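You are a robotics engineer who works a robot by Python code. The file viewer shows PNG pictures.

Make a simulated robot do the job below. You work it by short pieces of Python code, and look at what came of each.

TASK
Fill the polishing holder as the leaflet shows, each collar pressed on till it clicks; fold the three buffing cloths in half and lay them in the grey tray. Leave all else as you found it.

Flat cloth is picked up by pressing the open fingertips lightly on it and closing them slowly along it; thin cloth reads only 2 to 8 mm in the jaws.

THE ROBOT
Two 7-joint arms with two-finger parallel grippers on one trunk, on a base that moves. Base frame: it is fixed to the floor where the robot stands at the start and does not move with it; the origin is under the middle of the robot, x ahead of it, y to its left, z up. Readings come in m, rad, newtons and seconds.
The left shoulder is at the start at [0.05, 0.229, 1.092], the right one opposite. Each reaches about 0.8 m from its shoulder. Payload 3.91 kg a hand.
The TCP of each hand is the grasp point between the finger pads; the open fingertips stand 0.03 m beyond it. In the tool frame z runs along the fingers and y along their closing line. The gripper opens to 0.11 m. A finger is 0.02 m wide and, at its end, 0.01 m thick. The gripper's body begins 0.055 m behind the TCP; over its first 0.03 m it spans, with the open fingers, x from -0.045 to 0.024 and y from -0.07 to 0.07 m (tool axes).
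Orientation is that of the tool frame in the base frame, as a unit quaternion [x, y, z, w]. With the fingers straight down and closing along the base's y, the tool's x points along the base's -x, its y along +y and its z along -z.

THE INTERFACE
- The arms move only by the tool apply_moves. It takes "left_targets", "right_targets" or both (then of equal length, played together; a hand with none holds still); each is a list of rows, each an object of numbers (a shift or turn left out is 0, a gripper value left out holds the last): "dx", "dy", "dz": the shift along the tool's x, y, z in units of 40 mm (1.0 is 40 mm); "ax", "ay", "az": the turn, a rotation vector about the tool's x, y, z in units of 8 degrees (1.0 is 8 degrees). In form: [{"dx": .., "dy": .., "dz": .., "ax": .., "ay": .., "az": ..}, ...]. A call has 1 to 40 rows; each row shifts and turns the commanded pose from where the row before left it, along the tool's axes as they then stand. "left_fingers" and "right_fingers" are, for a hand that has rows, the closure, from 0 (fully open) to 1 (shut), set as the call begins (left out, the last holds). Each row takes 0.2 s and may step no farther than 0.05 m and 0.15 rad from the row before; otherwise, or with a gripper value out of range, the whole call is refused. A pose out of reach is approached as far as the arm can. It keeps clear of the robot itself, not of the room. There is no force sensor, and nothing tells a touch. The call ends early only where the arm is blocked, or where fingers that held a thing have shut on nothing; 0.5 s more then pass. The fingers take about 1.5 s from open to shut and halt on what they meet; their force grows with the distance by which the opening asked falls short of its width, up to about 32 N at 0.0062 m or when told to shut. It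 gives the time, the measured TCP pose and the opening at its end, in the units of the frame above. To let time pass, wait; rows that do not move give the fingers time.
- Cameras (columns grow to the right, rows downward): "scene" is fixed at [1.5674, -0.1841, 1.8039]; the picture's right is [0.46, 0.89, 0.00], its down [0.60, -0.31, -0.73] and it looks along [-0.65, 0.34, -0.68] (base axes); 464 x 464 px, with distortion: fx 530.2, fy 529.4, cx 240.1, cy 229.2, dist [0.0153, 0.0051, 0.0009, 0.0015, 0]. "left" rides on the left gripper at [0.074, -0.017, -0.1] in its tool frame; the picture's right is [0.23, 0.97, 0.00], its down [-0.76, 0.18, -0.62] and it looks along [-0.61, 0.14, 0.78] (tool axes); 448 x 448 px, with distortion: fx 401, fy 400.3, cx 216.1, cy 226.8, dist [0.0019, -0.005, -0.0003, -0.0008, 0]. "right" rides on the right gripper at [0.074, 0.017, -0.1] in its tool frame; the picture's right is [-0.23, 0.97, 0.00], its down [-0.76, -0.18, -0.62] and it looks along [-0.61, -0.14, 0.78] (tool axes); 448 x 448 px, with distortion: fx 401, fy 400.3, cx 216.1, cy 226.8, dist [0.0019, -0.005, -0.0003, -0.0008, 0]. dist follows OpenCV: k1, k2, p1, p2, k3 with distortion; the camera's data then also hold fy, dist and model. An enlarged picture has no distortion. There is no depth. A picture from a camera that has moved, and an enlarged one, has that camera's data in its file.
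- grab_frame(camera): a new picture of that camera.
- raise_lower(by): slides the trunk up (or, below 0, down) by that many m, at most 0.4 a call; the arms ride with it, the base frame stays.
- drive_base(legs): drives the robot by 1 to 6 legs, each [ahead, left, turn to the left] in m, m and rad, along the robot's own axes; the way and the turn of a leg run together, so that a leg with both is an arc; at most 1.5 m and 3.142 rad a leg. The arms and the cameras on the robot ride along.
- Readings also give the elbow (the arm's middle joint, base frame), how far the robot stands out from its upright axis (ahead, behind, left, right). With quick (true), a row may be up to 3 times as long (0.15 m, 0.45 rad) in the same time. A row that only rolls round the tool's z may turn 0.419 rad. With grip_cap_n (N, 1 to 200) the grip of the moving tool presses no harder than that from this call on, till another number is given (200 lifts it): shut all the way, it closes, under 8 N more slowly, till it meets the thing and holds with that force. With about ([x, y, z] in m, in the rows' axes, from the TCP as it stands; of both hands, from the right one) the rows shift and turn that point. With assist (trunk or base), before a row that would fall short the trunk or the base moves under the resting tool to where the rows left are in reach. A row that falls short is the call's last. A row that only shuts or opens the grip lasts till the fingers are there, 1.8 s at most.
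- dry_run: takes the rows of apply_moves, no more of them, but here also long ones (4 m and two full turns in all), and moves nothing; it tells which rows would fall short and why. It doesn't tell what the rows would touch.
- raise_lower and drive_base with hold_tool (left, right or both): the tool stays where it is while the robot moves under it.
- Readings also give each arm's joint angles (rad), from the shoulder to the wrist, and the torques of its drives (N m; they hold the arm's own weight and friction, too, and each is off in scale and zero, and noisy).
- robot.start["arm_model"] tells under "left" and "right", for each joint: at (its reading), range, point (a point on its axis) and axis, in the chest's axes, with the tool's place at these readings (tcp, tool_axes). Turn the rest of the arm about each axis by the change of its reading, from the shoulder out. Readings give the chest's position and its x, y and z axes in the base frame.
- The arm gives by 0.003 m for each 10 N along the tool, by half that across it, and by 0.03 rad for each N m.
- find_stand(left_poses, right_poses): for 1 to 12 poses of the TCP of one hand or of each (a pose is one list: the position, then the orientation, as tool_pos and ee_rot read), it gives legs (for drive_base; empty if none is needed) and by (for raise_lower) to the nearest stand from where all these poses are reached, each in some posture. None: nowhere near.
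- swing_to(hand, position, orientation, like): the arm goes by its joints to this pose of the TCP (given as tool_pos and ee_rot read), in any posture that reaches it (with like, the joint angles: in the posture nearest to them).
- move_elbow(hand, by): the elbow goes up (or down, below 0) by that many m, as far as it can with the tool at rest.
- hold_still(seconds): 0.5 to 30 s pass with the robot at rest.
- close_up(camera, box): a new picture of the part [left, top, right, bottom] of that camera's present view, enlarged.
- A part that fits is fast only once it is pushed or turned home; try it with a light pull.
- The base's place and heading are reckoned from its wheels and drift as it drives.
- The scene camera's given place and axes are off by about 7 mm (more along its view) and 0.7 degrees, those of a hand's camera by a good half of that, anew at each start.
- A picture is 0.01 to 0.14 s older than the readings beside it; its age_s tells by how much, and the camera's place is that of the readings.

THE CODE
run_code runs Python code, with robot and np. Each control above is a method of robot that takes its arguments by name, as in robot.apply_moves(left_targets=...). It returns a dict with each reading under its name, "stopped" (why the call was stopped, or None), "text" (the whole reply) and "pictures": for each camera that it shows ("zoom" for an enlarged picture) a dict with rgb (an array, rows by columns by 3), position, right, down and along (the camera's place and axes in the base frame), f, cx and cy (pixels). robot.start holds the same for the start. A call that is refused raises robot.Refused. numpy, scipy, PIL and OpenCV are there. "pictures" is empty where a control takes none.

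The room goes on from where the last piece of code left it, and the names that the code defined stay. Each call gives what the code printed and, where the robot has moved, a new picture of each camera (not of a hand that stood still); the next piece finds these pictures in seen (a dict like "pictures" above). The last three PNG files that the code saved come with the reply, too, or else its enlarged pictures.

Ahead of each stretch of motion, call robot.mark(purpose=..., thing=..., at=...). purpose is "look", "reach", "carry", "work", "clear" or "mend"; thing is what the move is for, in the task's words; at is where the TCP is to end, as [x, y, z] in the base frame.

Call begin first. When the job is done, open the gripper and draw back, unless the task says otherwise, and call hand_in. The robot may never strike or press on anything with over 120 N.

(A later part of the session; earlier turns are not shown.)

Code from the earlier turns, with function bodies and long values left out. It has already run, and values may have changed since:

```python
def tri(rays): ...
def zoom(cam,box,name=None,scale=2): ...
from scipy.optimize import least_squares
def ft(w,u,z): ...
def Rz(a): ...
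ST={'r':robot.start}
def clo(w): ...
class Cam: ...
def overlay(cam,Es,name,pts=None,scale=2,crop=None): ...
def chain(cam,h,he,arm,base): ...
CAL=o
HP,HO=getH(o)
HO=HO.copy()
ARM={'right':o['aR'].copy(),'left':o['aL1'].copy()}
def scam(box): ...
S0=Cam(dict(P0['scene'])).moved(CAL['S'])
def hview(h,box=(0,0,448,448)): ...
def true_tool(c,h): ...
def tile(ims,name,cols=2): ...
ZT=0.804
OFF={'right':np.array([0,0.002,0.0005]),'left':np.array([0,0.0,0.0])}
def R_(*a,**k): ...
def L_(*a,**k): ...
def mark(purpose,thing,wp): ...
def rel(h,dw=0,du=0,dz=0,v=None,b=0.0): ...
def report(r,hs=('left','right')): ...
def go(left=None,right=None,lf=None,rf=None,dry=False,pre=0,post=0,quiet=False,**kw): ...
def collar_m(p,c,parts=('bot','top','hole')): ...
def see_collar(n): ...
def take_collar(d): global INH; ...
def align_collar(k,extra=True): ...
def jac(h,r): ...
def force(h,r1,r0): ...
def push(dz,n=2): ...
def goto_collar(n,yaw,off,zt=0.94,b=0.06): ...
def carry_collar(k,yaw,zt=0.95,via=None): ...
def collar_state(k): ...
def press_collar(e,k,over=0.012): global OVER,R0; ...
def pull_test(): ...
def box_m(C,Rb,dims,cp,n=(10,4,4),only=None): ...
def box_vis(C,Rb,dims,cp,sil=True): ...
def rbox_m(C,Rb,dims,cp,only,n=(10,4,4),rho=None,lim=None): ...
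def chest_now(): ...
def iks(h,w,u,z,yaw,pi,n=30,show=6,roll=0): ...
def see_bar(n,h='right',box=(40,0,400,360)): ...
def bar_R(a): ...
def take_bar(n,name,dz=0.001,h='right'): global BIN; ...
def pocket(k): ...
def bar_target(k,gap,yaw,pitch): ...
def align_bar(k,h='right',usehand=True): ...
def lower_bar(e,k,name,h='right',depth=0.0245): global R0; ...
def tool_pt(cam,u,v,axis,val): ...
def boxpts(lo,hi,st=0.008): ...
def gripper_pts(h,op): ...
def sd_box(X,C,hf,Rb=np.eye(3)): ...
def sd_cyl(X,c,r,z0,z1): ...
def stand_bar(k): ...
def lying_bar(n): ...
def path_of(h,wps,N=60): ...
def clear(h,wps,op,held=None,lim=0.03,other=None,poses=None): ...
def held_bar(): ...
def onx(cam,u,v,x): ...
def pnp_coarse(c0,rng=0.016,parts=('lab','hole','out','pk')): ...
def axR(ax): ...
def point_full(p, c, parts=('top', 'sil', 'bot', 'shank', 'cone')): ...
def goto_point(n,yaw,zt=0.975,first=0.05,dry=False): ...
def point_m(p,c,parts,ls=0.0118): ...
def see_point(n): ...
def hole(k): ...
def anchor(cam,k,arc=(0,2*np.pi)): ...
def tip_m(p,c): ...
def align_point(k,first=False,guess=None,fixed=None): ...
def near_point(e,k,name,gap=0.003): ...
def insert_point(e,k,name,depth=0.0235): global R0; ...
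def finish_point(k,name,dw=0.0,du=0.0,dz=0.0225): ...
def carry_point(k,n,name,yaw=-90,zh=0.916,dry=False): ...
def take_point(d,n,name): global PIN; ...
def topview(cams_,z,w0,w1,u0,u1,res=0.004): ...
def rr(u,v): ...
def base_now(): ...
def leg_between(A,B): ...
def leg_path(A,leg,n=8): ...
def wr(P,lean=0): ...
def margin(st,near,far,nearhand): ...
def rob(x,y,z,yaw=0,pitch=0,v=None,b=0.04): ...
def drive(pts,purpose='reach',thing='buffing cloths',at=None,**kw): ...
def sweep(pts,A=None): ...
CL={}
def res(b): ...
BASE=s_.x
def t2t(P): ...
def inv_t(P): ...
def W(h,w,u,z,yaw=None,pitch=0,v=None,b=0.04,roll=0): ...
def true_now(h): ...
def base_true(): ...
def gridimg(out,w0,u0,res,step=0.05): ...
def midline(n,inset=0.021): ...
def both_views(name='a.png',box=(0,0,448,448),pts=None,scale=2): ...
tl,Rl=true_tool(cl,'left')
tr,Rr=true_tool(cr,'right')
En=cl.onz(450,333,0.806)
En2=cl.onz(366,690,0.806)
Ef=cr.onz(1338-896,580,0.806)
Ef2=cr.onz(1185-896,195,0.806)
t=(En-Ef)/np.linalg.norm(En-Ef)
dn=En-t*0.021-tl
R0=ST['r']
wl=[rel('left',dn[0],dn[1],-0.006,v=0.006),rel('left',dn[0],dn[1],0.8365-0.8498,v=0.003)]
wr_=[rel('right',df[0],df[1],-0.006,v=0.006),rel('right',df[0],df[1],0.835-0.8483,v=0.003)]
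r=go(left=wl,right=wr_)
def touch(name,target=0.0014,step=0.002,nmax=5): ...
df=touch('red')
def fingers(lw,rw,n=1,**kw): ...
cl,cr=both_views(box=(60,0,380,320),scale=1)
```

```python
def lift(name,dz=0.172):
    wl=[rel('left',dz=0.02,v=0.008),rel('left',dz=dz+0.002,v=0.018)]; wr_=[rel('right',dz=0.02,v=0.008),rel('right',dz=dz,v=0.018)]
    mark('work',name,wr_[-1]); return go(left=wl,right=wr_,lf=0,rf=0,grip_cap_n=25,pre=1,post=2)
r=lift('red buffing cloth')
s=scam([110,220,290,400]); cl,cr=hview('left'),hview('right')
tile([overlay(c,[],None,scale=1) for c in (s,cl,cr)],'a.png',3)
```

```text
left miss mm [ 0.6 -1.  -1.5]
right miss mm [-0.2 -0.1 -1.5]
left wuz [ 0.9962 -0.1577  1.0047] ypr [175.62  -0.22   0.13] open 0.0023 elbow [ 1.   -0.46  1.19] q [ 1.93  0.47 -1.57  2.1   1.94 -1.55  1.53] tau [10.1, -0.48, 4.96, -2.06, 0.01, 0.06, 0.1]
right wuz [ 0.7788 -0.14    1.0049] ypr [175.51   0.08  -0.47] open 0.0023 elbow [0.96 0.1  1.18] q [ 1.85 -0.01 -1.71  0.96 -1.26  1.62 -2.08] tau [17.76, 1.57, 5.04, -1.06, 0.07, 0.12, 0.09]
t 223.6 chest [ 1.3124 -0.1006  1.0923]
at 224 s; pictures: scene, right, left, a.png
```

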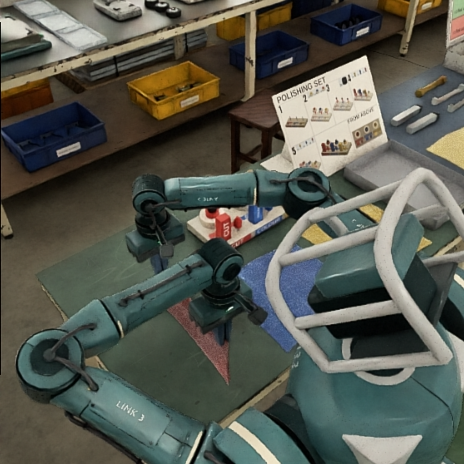

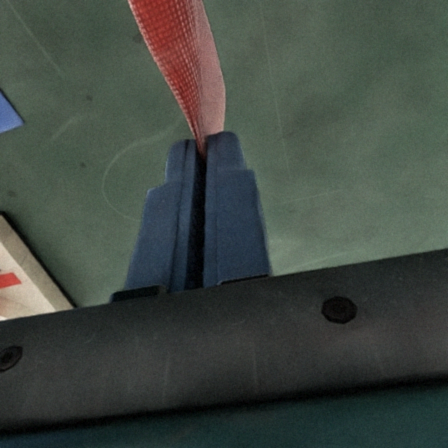

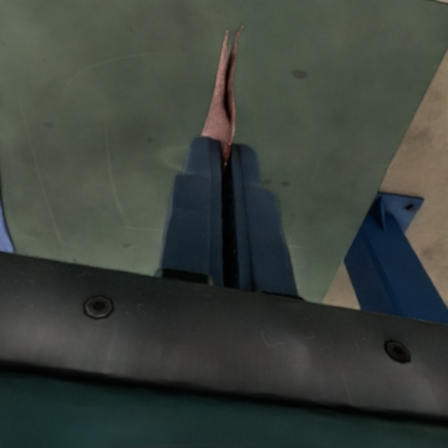

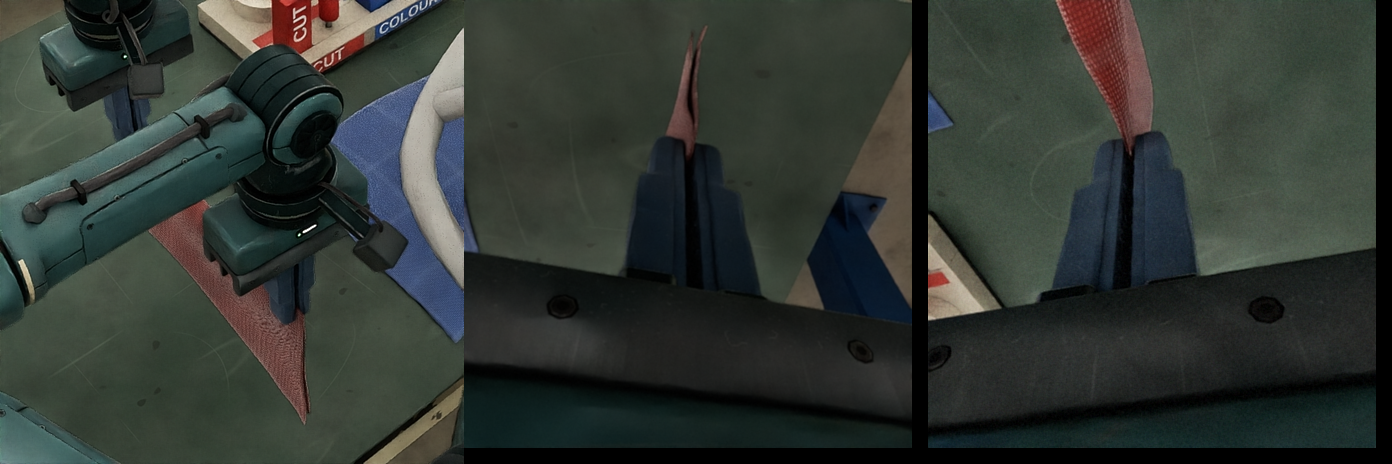

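```python
for a,b in (((305,423),(241,26)),((310,413),(228,31))):
    X,e_=tri([s.ray(*a,sc=1),cl.ray(*b,sc=1)]); print(X,e_,X-true_tool(cl,'left')[0])
def base_for(mid,ang):
    pl,pr=true_now('left')[0],true_now('right')[0]; m=(pl+pr)/2; a=np.arctan2(*(pl-pr)[[1,0]]); B=base_true(); rot=np.radians(ang)-a
    P=np.r_[mid,0]+Rz(rot)@np.r_[B[:2]-m[:2],0]; return P[0],P[1],B[2]+np.degrees(rot)
def drive_true(pts,**kw):
    return drive([(*inv_t([w_,u_,0])[:2],hd-np.degrees(BASE[2])) for w_,u_,hd in pts],**kw)
B=base_for([0.845,0.615],0); print(B)
r=drive_true([B],purpose='carry',thing='red buffing cloth',at=ft(0.73,0.615,1.0))
cl,cr=both_views()
```

```text
[ 1.0281 -0.1699  0.8619] [0.0013934259266816073, 0.001393425926681571] [ 0.0277 -0.0083 -0.1422]
[ 1.0253 -0.1628  0.8657] [0.0017102364085539883, 0.0017102364085538613] [ 0.0249 -0.0012 -0.1385]
(np.float64(1.2660996543883871), np.float64(0.6970853584628907), np.float64(-174.13611459222486))
STOPPED stopped in leg 1: the robot was blocked (the scanner: something stands in the base's way); the commanded pose is now the measured one
left wuz [0.9685 0.5165 1.0044] ypr [178.5   -0.22   0.14] open 0.0023 elbow [0.99 0.22 1.19] q [ 1.93  0.47 -1.57  2.1   1.94 -1.55  1.53] tau [10.91, 0.05, 5.17, -2.24, 0.06, 0.0, 0.12]
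right wuz [0.7507 0.5234 1.0051] ypr [178.38   0.01   0.11] open 0.0023 elbow [0.92 0.77 1.18] q [ 1.85 -0.   -1.71  0.97 -1.26  1.61 -2.08] tau [17.13, 1.05, 5.13, -1.35, 0.03, 0.08, 0.03]
t 234.7 chest [1.2821 0.59   1.0923]
base [1.2794 0.5881] -175.81736167612686 [0.58, 0.3, 0.4, 0.3]
at 235 s; pictures: scene, right, left, a.png
```

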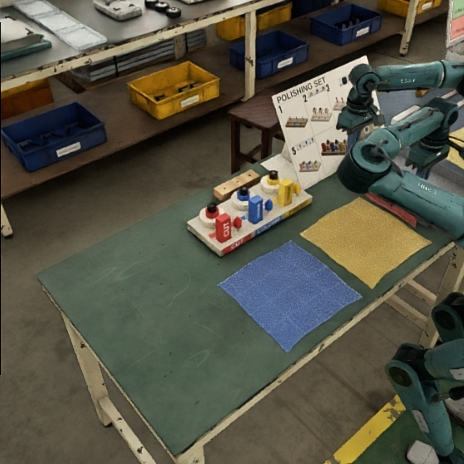

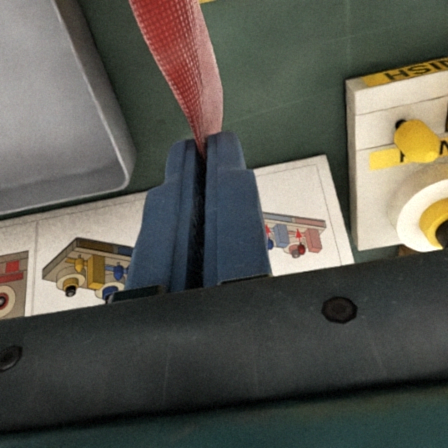

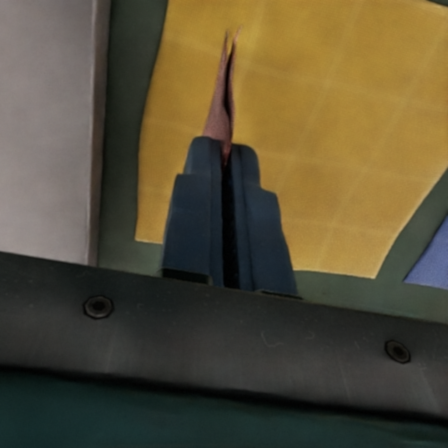

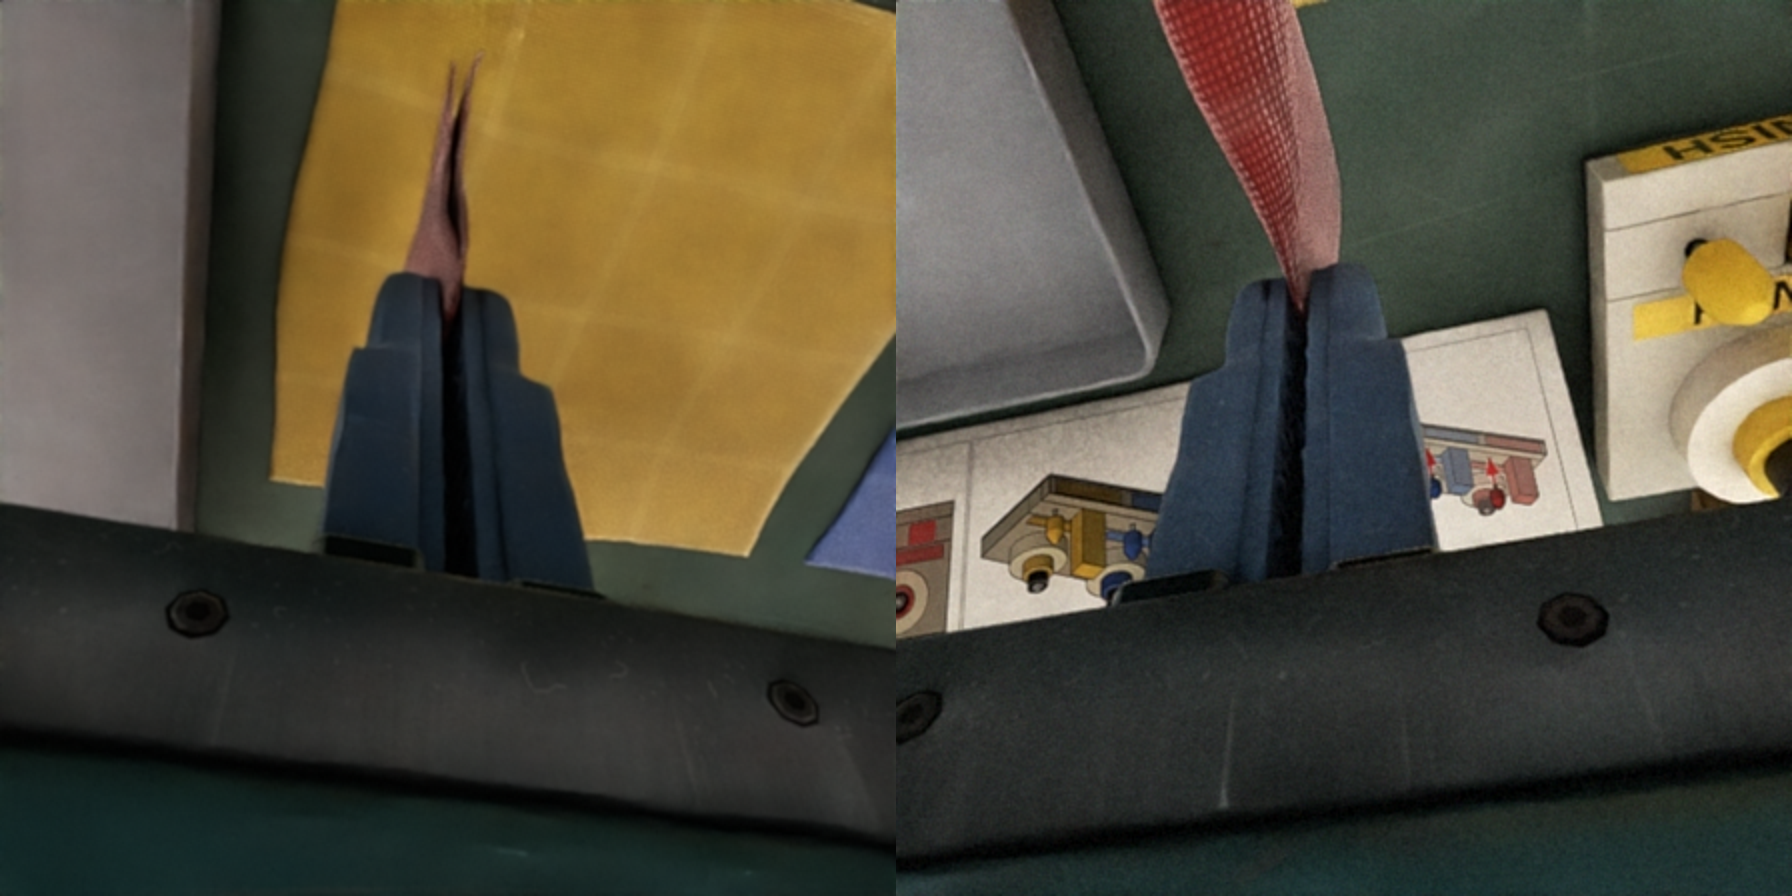

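```python
print('leg',S0.onz(422,358,0,1))
def reloc(obsL,obsR,zL,zR,sp=0.02):
    global BASE
    def res(b):
        cl=chain(zL,'left',CAL['heL'],ARM['left'],b)[0]; cr=chain(zR,'right',CAL['heR'],ARM['right'],b)[0]; r=[]
        for c,ob in ((cl,obsL),(cr,obsR)):
            for (u,v),X in ob: r+=list((c.onz(u,v,X[2])-X)[:2])
        return np.r_[r,(b[2]-BASE[2])*0.1]
    s_=least_squares(res,BASE.copy(),x_scale=0.01); BASE=s_.x; print('BASE',BASE,res(BASE)); print(base_true(),true_now('left')[0],true_now('right')[0])
zL=Cam(zoom('left',(0,0,448,448))); zR=Cam(zoom('right',(0,0,448,448)))
hc=np.array([HO[0]+HP['oa1'],HO[1]+HP['ob'],HO[2]])
reloc([((272,481),CL['y'][1]),((748,556),CL['y'][0]),((806,564),CL['b'][1])],[((1605-896,177),hc)],zL,zR)
cl,cr=hview('left'),hview('right')
for z in (0.84,0.845): print('rim',cl.onz(192,100,z),cl.onz(180,500,z),cr.onz(1148-896,368,z),cr.onz(1030-896,30,z),cr.onz(910-896,420,z))
print('bottom',cl.onz(212,100,ZT),cl.onz(196,500,ZT),cr.onz(1170-896,312,ZT))
def lay_path(h,w,u0,zf,ell=0.111,run=0.132):
    Z=zf+0.03
    return [W(h,w,u0,Z+ell+0.04,180,b=0.015,v=0.03),W(h,w,u0,Z+ell+0.004,180,b=0.008,v=0.015),W(h,w,u0+0.022,Z+ell-0.008,180,b=0.015,v=0.012),W(h,w,u0+0.062,Z+ell-0.042,180,b=0.02,v=0.012),W(h,w,u0+run-0.027,Z+0.026,180,b=0.015,v=0.012),W(h,w,u0+run,Z+0.007,180,v=0.01)]
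wl=lay_path('left',0.945,0.618,0.807); wr_=lay_path('right',0.727,0.618,0.807)
go(left=wl+[L_(0.945,0.775,0.85,180)],right=wr_+[R_(0.727,0.775,0.85,180)],dry=True)
```

```text
leg [1.0288 0.8184 0.    ]
BASE [-0.004  -0.0133  0.0136] [-0.0016 -0.0034 -0.0001 -0.0001  0.0015 -0.0015  0.0002  0.005   0.    ]
[   1.2704    0.5897 -175.0363] [0.9605 0.5139 1.0044] [0.7426 0.5178 1.0066]
rim [0.9496 0.5896 0.84  ] [0.7767 0.5883 0.84  ] [0.6668 0.6055 0.84  ] [0.7856 0.5958 0.84  ] [0.6667 0.7084 0.84  ]
rim [0.9512 0.5885 0.845 ] [0.7816 0.5872 0.845 ] [0.6696 0.6035 0.845 ] [0.7861 0.594  0.845 ] [0.6694 0.7045 0.845 ]
bottom [0.9398 0.5905 0.804 ] [0.7438 0.588  0.804 ] [0.6708 0.6006 0.804 ]
23 every row is in reach
at 235 s; pictures: scene, 388_zoom.png, 389_zoom.png, 390_zoom.png
```

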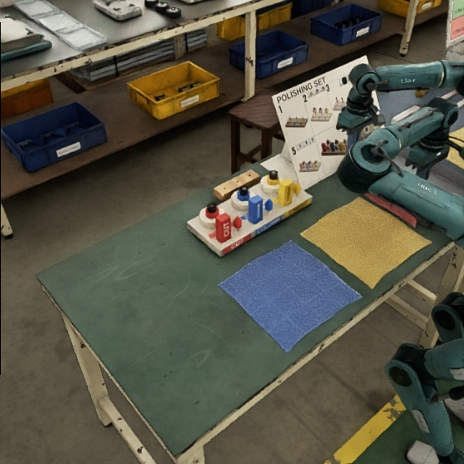

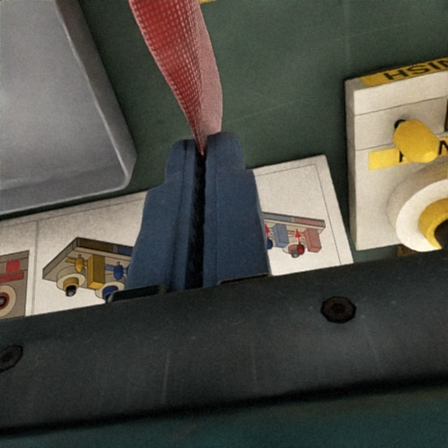

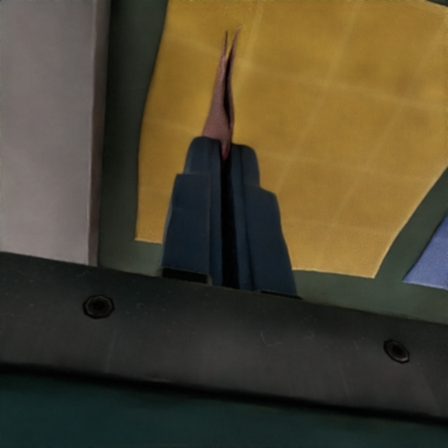

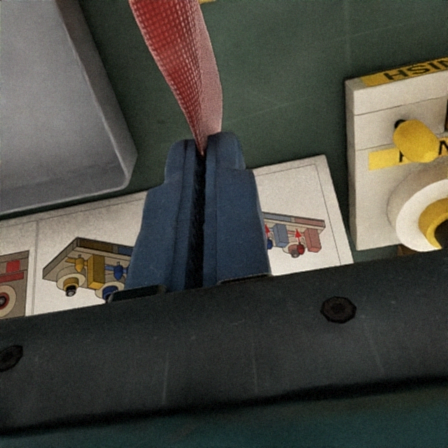

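```python
OFF['left']=np.array([0.0,0.004,0.003]); OFF['right']=np.array([0.0,-0.004,0.001])
wl=lay_path('left',0.945,0.622,0.807); wr_=lay_path('right',0.727,0.622,0.807)
wl=[L_(0.947,0.612,1.008,180,b=0.02)]+wl; wr_=[R_(0.729,0.612,1.008,180,b=0.02)]+wr_
mark('carry','red buffing cloth',wr_[-1]); go(left=wl[:5],right=wr_[:5])
cl,cr=both_views(scale=1)
```

```text
left miss mm [-0.1  0.2 -0.3]
right miss mm [ 0.5 -0.   0.3]
left wuz [0.9551 0.683  0.9027] ypr [178.95   0.33  -0.15] open 0.0023 elbow [0.94 0.39 1.15] q [ 1.76 -0.1  -1.73  1.68  1.74 -1.37  1.66] tau [11.17, 1.18, 5.89, -0.22, 0.36, 0.13, 0.14]
right wuz [0.7379 0.6937 0.9053] ypr [179.42  -0.24  -0.09] open 0.0023 elbow [0.93 0.92 1.13] q [ 1.73  0.49 -1.81  1.39 -1.4   1.44 -2.18] tau [17.56, -0.89, 6.41, -1.3, -0.23, 0.06, 0.08]
t 238.0 chest [1.2821 0.5898 1.0931]
at 238 s; pictures: scene, right, left, a.png
```

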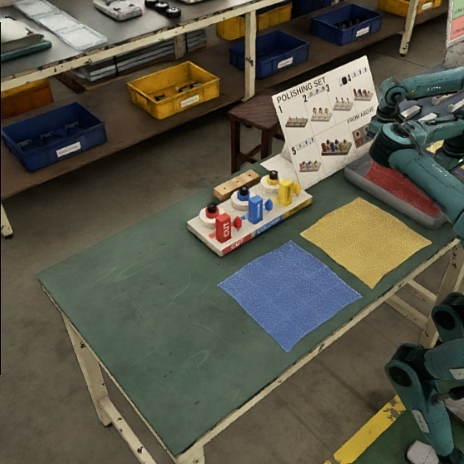

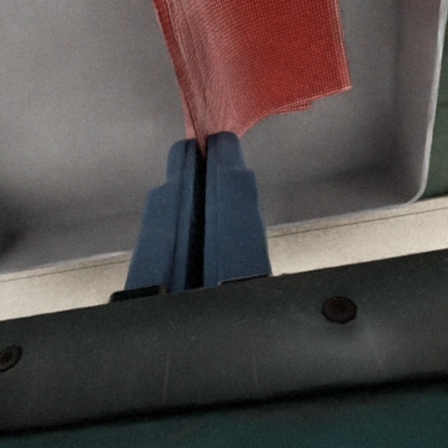

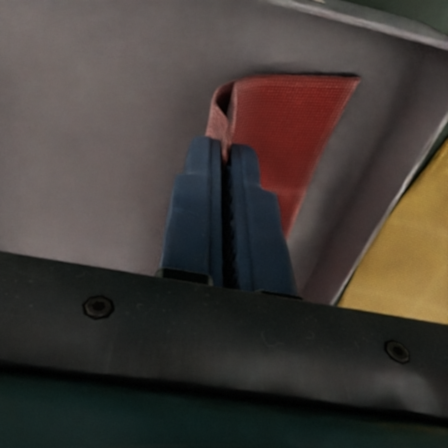

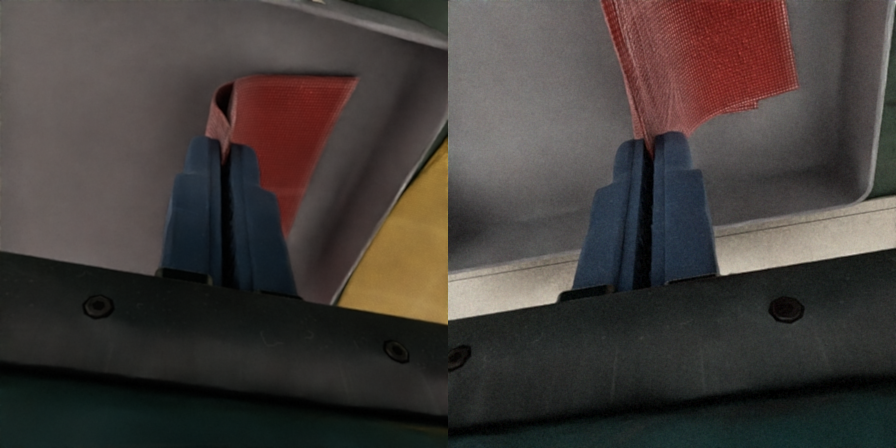

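```python
print(cr.onz(351,88,0.808,1),cr.onz(310,109,0.808,1),cl.onz(360,78,0.808,1))
wl=lay_path('left',0.945,0.622,0.807,run=0.136); wr_=lay_path('right',0.727,0.622,0.807,run=0.136)
mark('carry','red buffing cloth',wr_[-1]); go(left=wl[4:],right=wr_[4:])
cl,cr=both_views(scale=2)
```

```text
[0.7158 0.6206 0.808 ] [0.7095 0.6411 0.808 ] [0.971  0.6159 0.808 ]
left miss mm [-0.2  0.3  0.7]
right miss mm [0.2 0.  0.4]
left wuz [0.956  0.7571 0.8417] ypr [178.95   0.58   0.06] open 0.0023 elbow [0.96 0.47 1.11] q [ 1.64 -0.36 -1.83  1.37  1.68 -1.31  1.62] tau [9.46, -1.2, 5.72, 0.33, 0.66, 0.26, 0.13]
right wuz [0.7386 0.7678 0.8434] ypr [179.31  -0.22   0.14] open 0.0025 elbow [0.95 0.97 1.1 ] q [ 1.63  0.66 -1.86  1.45 -1.48  1.33 -2.29] tau [15.78, -0.21, 5.71, -0.89, -0.5, -0.3, 0.03]
t 240.2 chest [1.2823 0.59   1.0926]
at 240 s; pictures: scene, right, left, a.png
```

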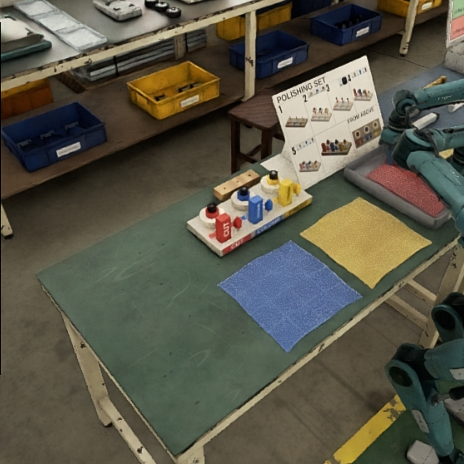

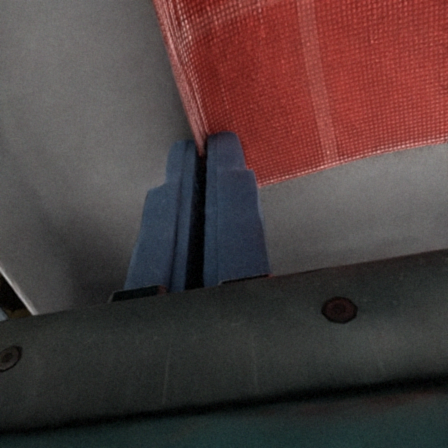

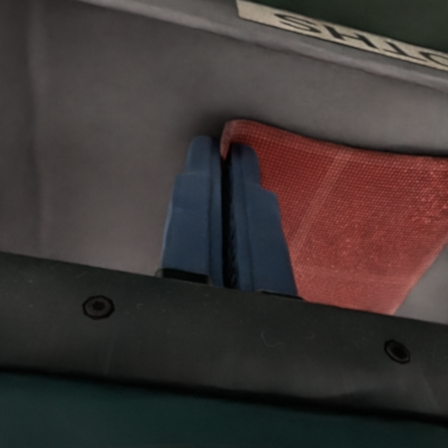

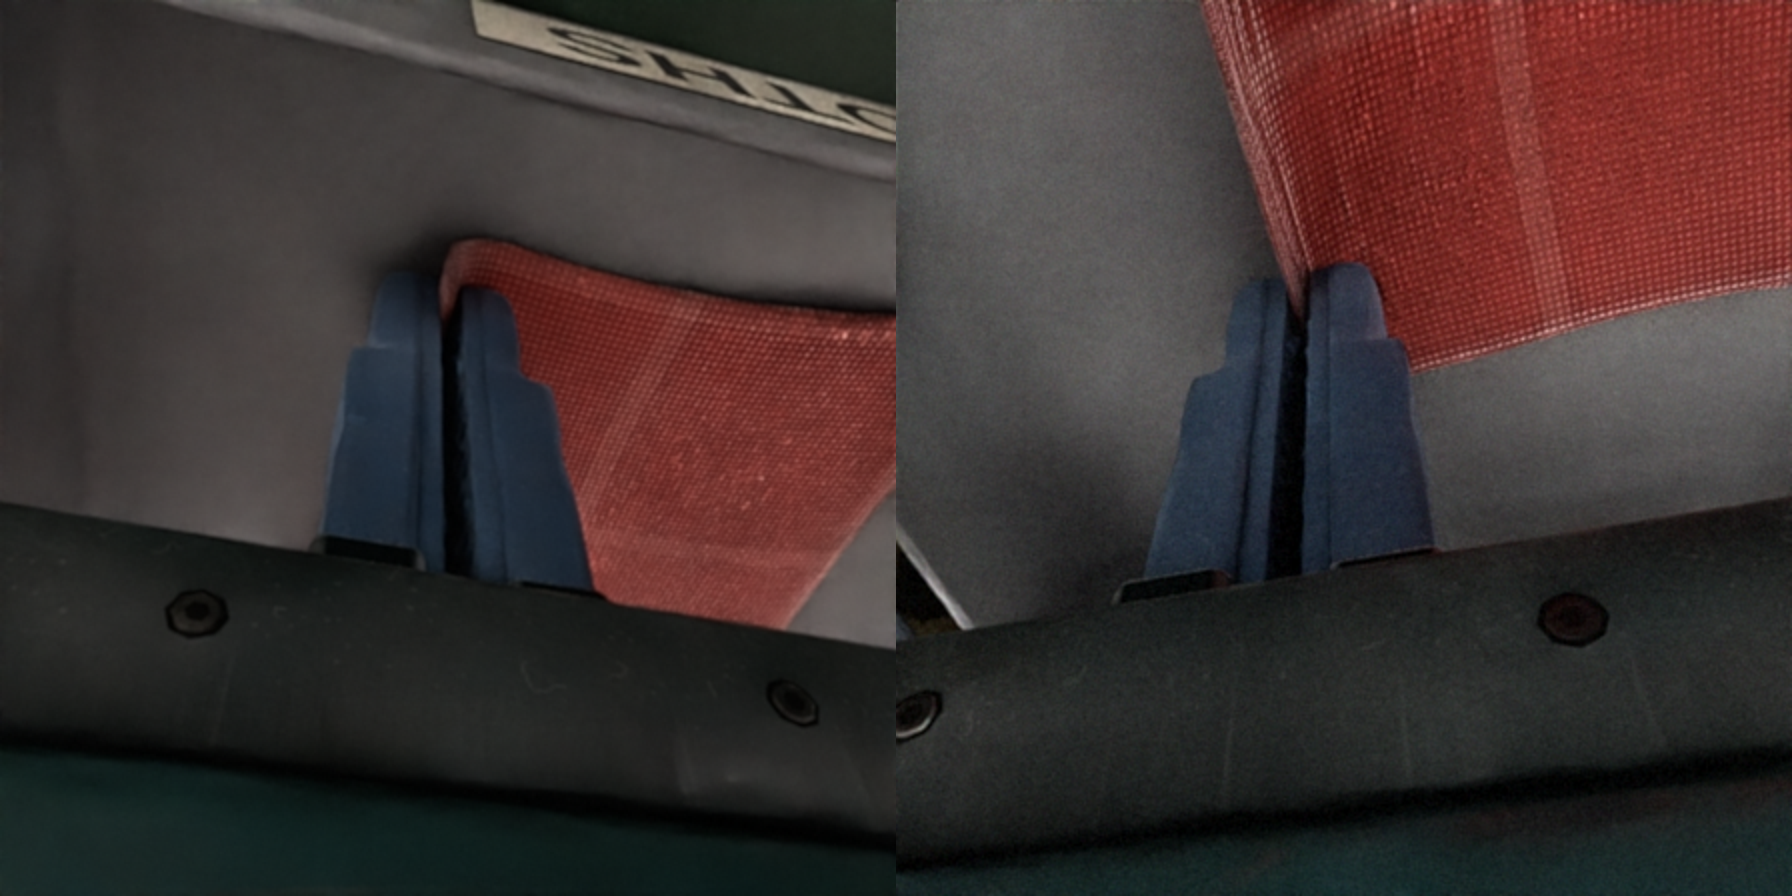

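```python
wl=[rel('left',du=0.016,dz=0.003,v=0.005,b=0.004),rel('left',du=0.016,dz=0.02,v=0.01,b=0.01),rel('left',du=-0.02,dz=0.10,v=0.03)]
wr_=[rel('right',du=0.016,dz=0.003,v=0.005,b=0.004),rel('right',du=0.016,dz=0.02,v=0.01,b=0.01),rel('right',du=-0.02,dz=0.10,v=0.03)]
go(left=wl,right=wr_,dry=True)
mark('clear','red buffing cloth',wr_[-1]); go(left=wl,right=wr_,lf=0.026,rf=0.026,pre=1)
cl,cr=both_views(scale=2)
overlay(scam([335,130,464,259]),[],'b.png')
```

```text
9 every row is in reach
left miss mm [ 0.8 -0.7  0.3]
right miss mm [-0.8 -0.6 -0.4]
left wuz [0.9568 0.7365 0.942 ] ypr [178.95  -0.25  -0.2 ] open 0.0265 elbow [0.95 0.44 1.15] q [ 1.78 -0.26 -1.62  1.47  1.79 -1.48  1.62] tau [11.03, 1.2, 5.67, -1.55, 0.11, -0.03, 0.02]
right wuz [0.7378 0.7471 0.943 ] ypr [179.31  -0.22   0.14] open 0.0256 elbow [0.95 0.96 1.15] q [ 1.8   0.63 -1.79  1.44 -1.37  1.51 -2.27] tau [15.38, -1.26, 5.77, -0.78, 0.05, 0.07, 0.08]
t 243.0 chest [1.2821 0.5897 1.0924]
at 243 s; pictures: scene, right, left, a.png, b.png
```

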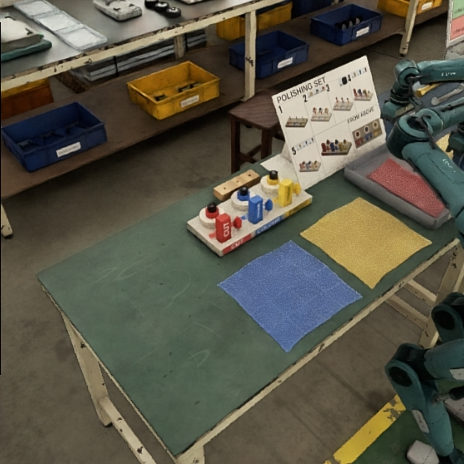

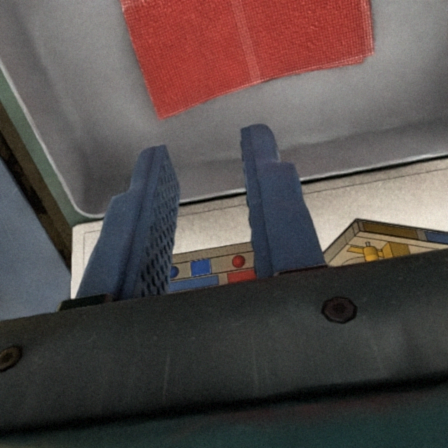

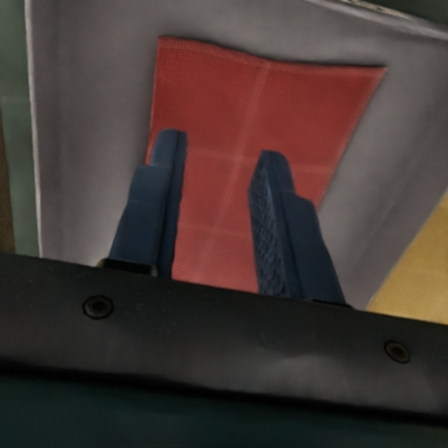

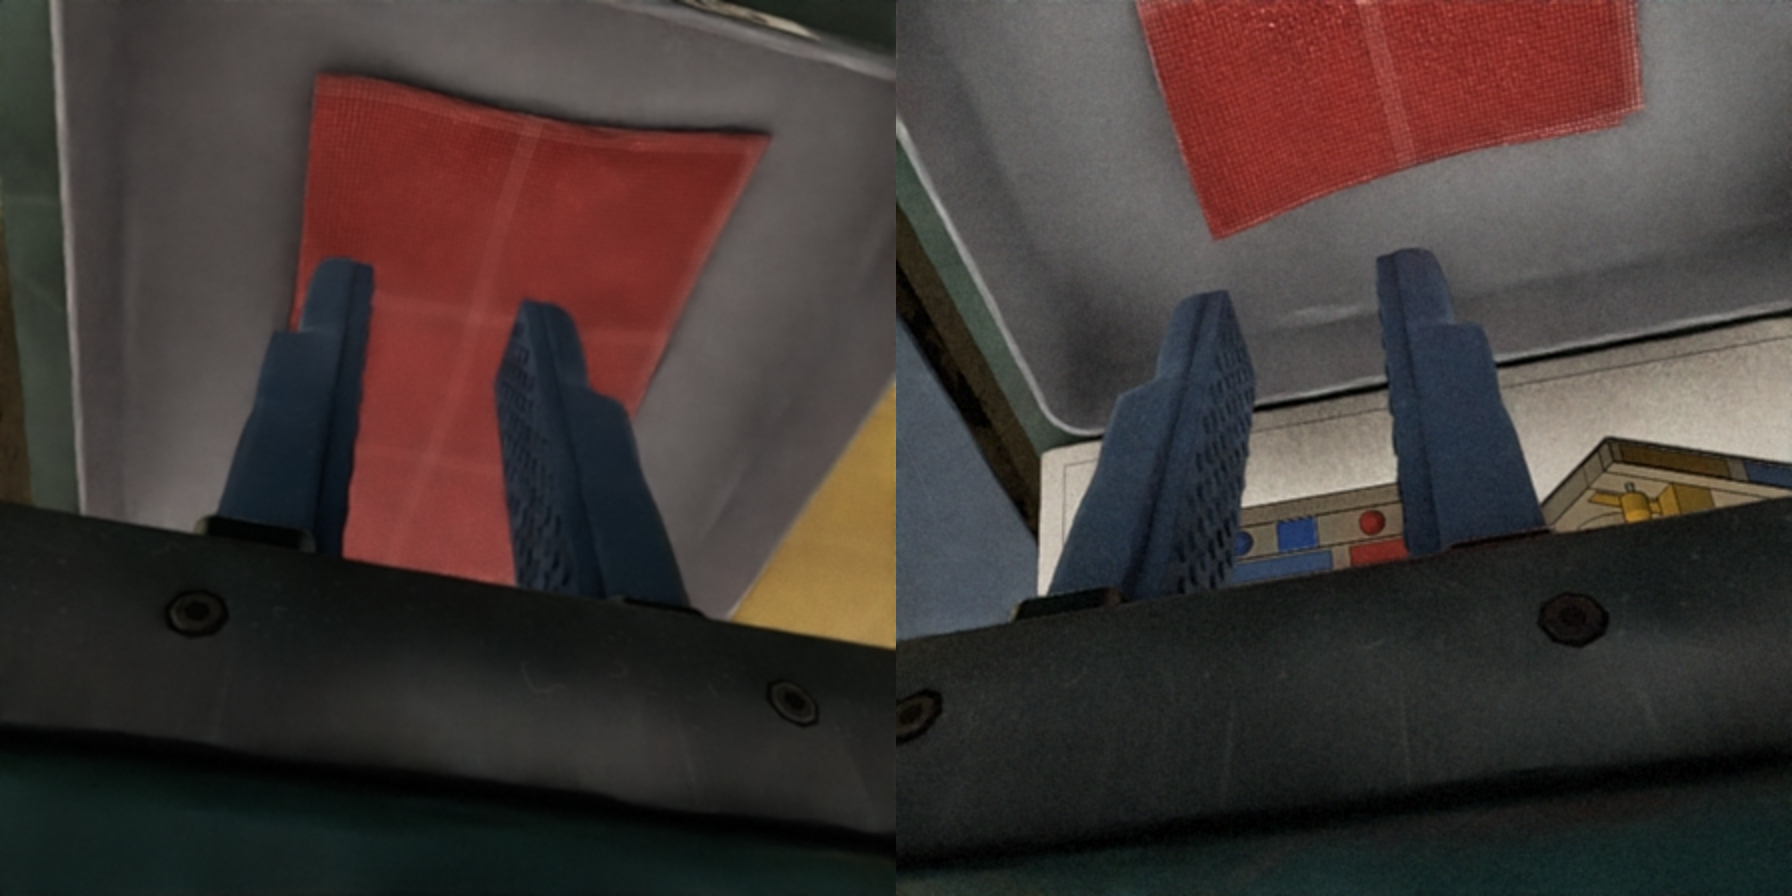

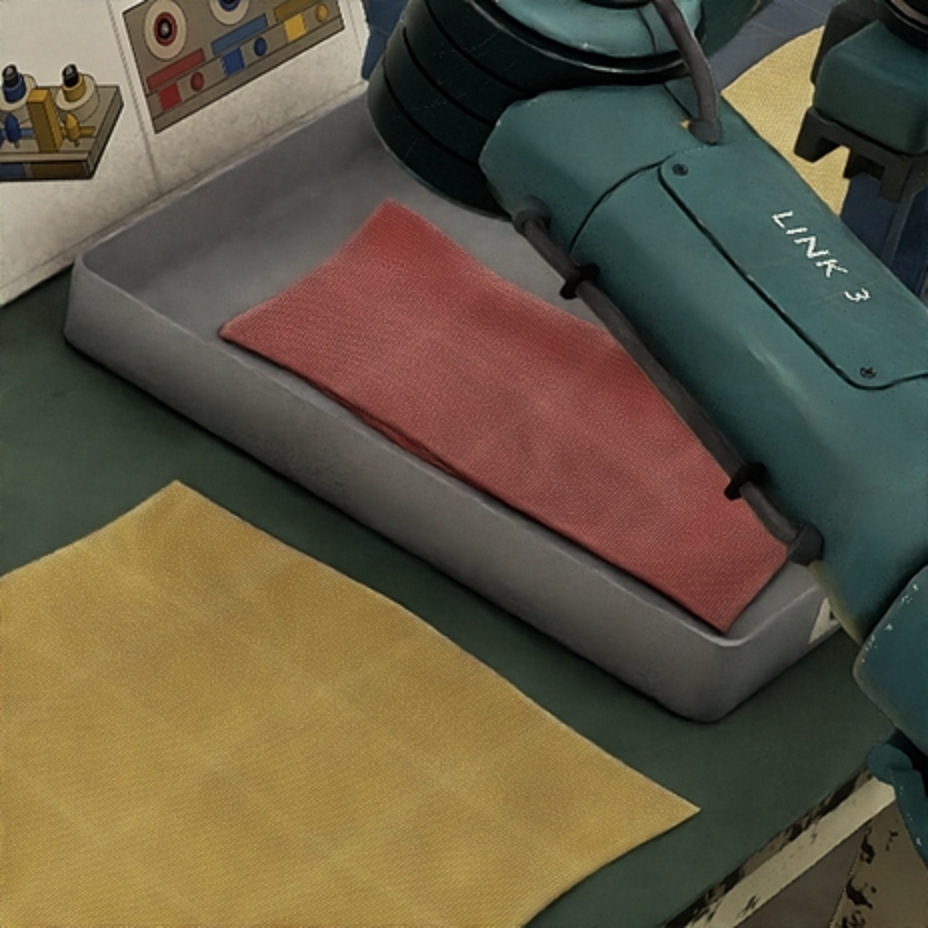

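```python
print([np.round(x,3) for x in (cl.onz(318,73,0.81),cl.onz(771,135,0.81),cr.onz(1215-896,240,0.81),cr.onz(1643-896,105,0.81))])
Pf,Pn,yawC=midline('y'); Pf=Pf+[-0.0085,0.002,0]; Pn=Pn+[-0.0085,0.002,0]; print(Pf,Pn,yawC)
def over(Pf,Pn,yawC,z=0.852): return [L_(Pn[0],Pn[1]+0.02,0.93,yawC,b=0.06),L_(Pn[0],Pn[1],z,yawC,v=0.02)],[R_(Pf[0],Pf[1]+0.02,0.93,yawC,b=0.06),R_(Pf[0],Pf[1],z,yawC,v=0.02)]
wl,wr_=over(Pf,Pn,yawC)
clear('left',wl,0.05); clear('right',wr_,0.05)
go(left=wl+[L_(Pn[0],Pn[1],0.834),L_(Pn[0],Pn[1],1.008)],right=wr_+[R_(Pf[0],Pf[1],0.834),R_(Pf[0],Pf[1],1.008)],dry=True)
```

```text
[array([0.959, 0.77 , 0.81 ]), array([0.973, 0.642, 0.81 ]), array([0.707, 0.779, 0.81 ]), array([0.718, 0.652, 0.81 ])]
[0.7817 0.4282 0.806 ] [0.9989 0.427  0.806 ] 179.669023600652
finger-table 18@60
finger-table 18@60
18 every row is in reach
at 243 s; pictures: scene
```

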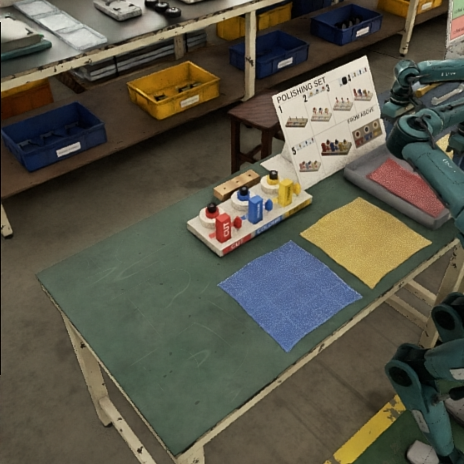

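```python
mark('reach','yellow buffing cloth',wr_[-1]); go(left=wl,right=wr_,lf=0.05,rf=0.05)
cl,cr=both_views(box=(60,0,380,320))
```

```text
left miss mm [-0.2  0.6 -1.3]
right miss mm [ 0.1  0.4 -0.4]
left wuz [1.0055 0.4256 0.8477] ypr [178.84   0.1   -0.13] open 0.0504 elbow [1.03 0.13 1.11] q [ 1.66  0.8  -1.9   2.4   1.42 -1.35  1.52] tau [9.6, -0.06, 4.23, 0.63, 0.05, 0.11, 0.07]
right wuz [0.7887 0.4377 0.8506] ypr [178.84  -0.1    0.13] open 0.0506 elbow [0.93 0.7  1.09] q [ 1.58 -0.24 -1.82  0.85 -1.39  1.39 -1.97] tau [16.27, 0.29, 4.45, -0.64, -0.02, 0.03, 0.13]
t 246.0 chest [1.2819 0.59   1.0917]
at 246 s; pictures: scene, right, left, a.png
```

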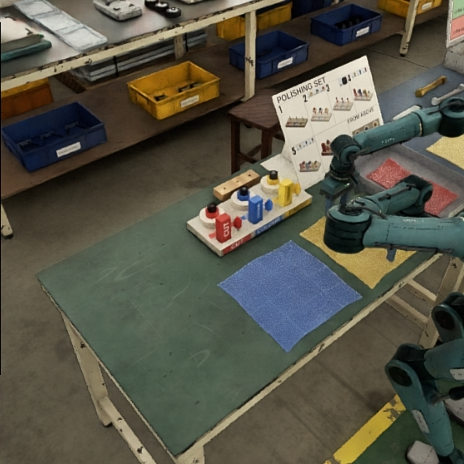

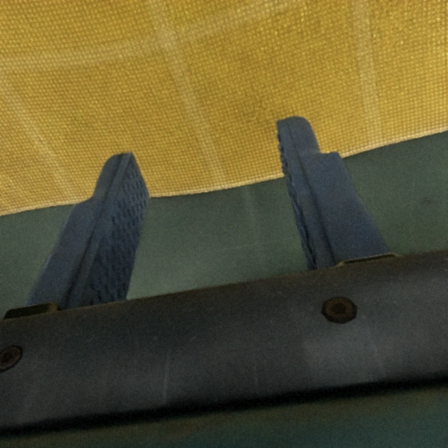

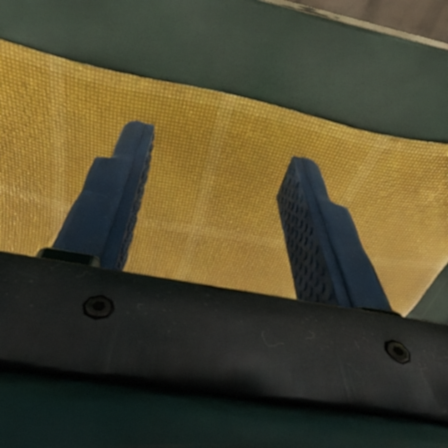

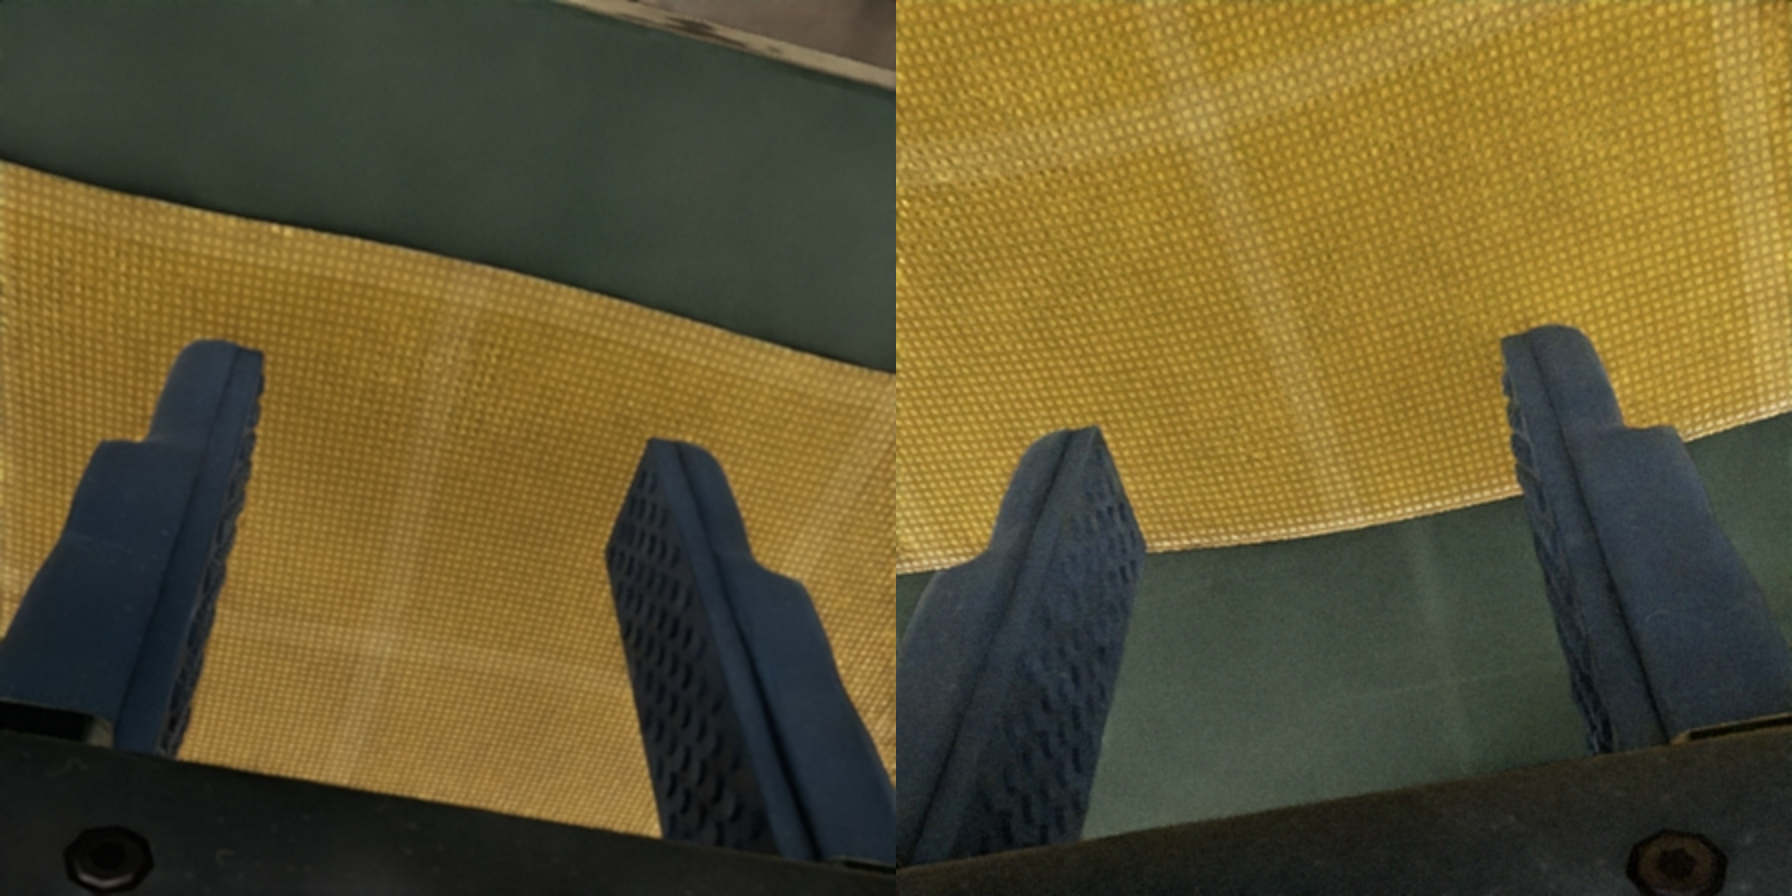

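```python
def pinch(name,pn,pf):
    tl,Rl=true_tool(cl,'left'); tr,Rr=true_tool(cr,'right')
    En=cl.onz(*pn,0.803); Ef=cr.onz(*pf,0.8055); t=(En-Ef); t[2]=0; print('length',np.linalg.norm(t)); t/=np.linalg.norm(t)
    dn=En-t*0.021-tl; df=Ef+t*0.021-tr; print(dn,df)
    zl,zr=ST['r']['left_tool_pos'][2],ST['r']['right_tool_pos'][2]
    wl=[rel('left',dn[0],dn[1],-0.006,v=0.006),rel('left',dn[0],dn[1],0.8335-zl,v=0.003)]
    wr_=[rel('right',df[0],df[1],-0.006,v=0.006),rel('right',df[0],df[1],0.836-zr,v=0.003)]
    mark('reach',name,wr_[-1]); R0=ST['r']; r=go(left=wl,right=wr_); print(force('left',r,R0),force('right',r,R0))
    mark('work',name,rel('right',dz=-0.002)); touch(name,step=0.0025)
pinch('yellow buffing cloth',(472,264),(1346-896,526))
```

```text
length 0.2604319289063848
[ 0.0009  0.002  -0.0443] [-0.0006 -0.0004 -0.0458]
left miss mm [-0.6 -0.5  0.6]
right miss mm [-0.8  0.4  0.5]
left wuz [1.0058 0.4271 0.8341] ypr [178.84   0.23  -0.02] open 0.0504 elbow [1.03 0.14 1.1 ] q [ 1.63  0.78 -1.92  2.39  1.37 -1.33  1.54] tau [9.3, -0.84, 4.25, 0.8, -0.03, 0.07, 0.11]
right wuz [0.7873 0.4377 0.8365] ypr [178.84  -0.1    0.13] open 0.0506 elbow [0.93 0.7  1.08] q [ 1.56 -0.25 -1.83  0.83 -1.4   1.37 -1.98] tau [16.32, -1.25, 4.64, -0.46, 0.0, -0.02, 0.06]
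t 247.1 chest [1.2819 0.5899 1.0917]
[-0.1842  0.0405 -0.35  ] [ 0.4097 -0.762   0.1713]
{'left': (0.8322, 0.6, np.float64(-0.5)), 'right': (0.8345, 0.5, np.float64(-2.8))}
{'left': (0.8319, 2.8, np.float64(-6.3)), 'right': (0.8342, 2.7, np.float64(-6.9))}
at 248 s; pictures: scene, right, left
```

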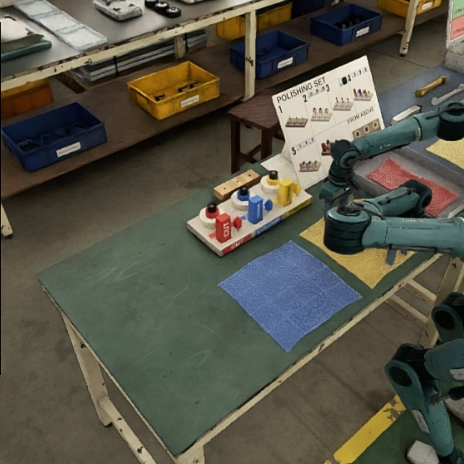

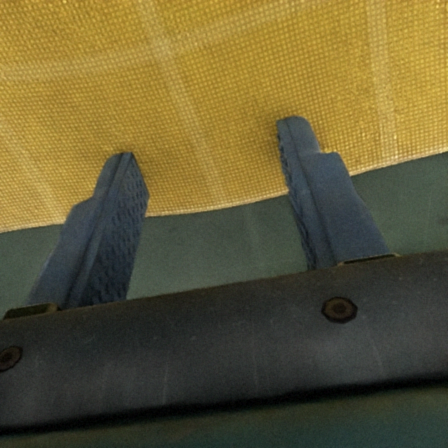

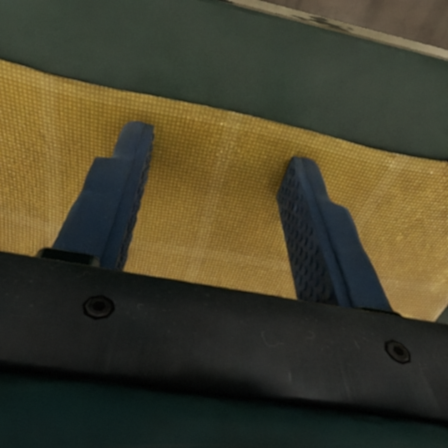

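```python
def close_on(ease_l=0.0,ease_r=0.0):
    r=robot.apply_moves(left_targets=[{'dz':-ease_l/0.04}]+[{'dx':0.0}]*5,right_targets=[{'dz':-ease_r/0.04}]+[{'dx':0.0}]*5,left_fingers=1.0,right_fingers=1.0,grip_cap_n=7); ST['r']=r
    print(r['clock'],r['stopped'],'open',r['left_opening'],r['right_opening'],'z',r['left_tool_pos'][2],r['right_tool_pos'][2])
close_on(0.0009,0.0009)
cl,cr=both_views(box=(60,0,380,320),scale=1)
```

```text
252.7 None open 0.0029 0.0027 z 0.8319 0.8343
at 253 s; pictures: scene, right, left, a.png
```

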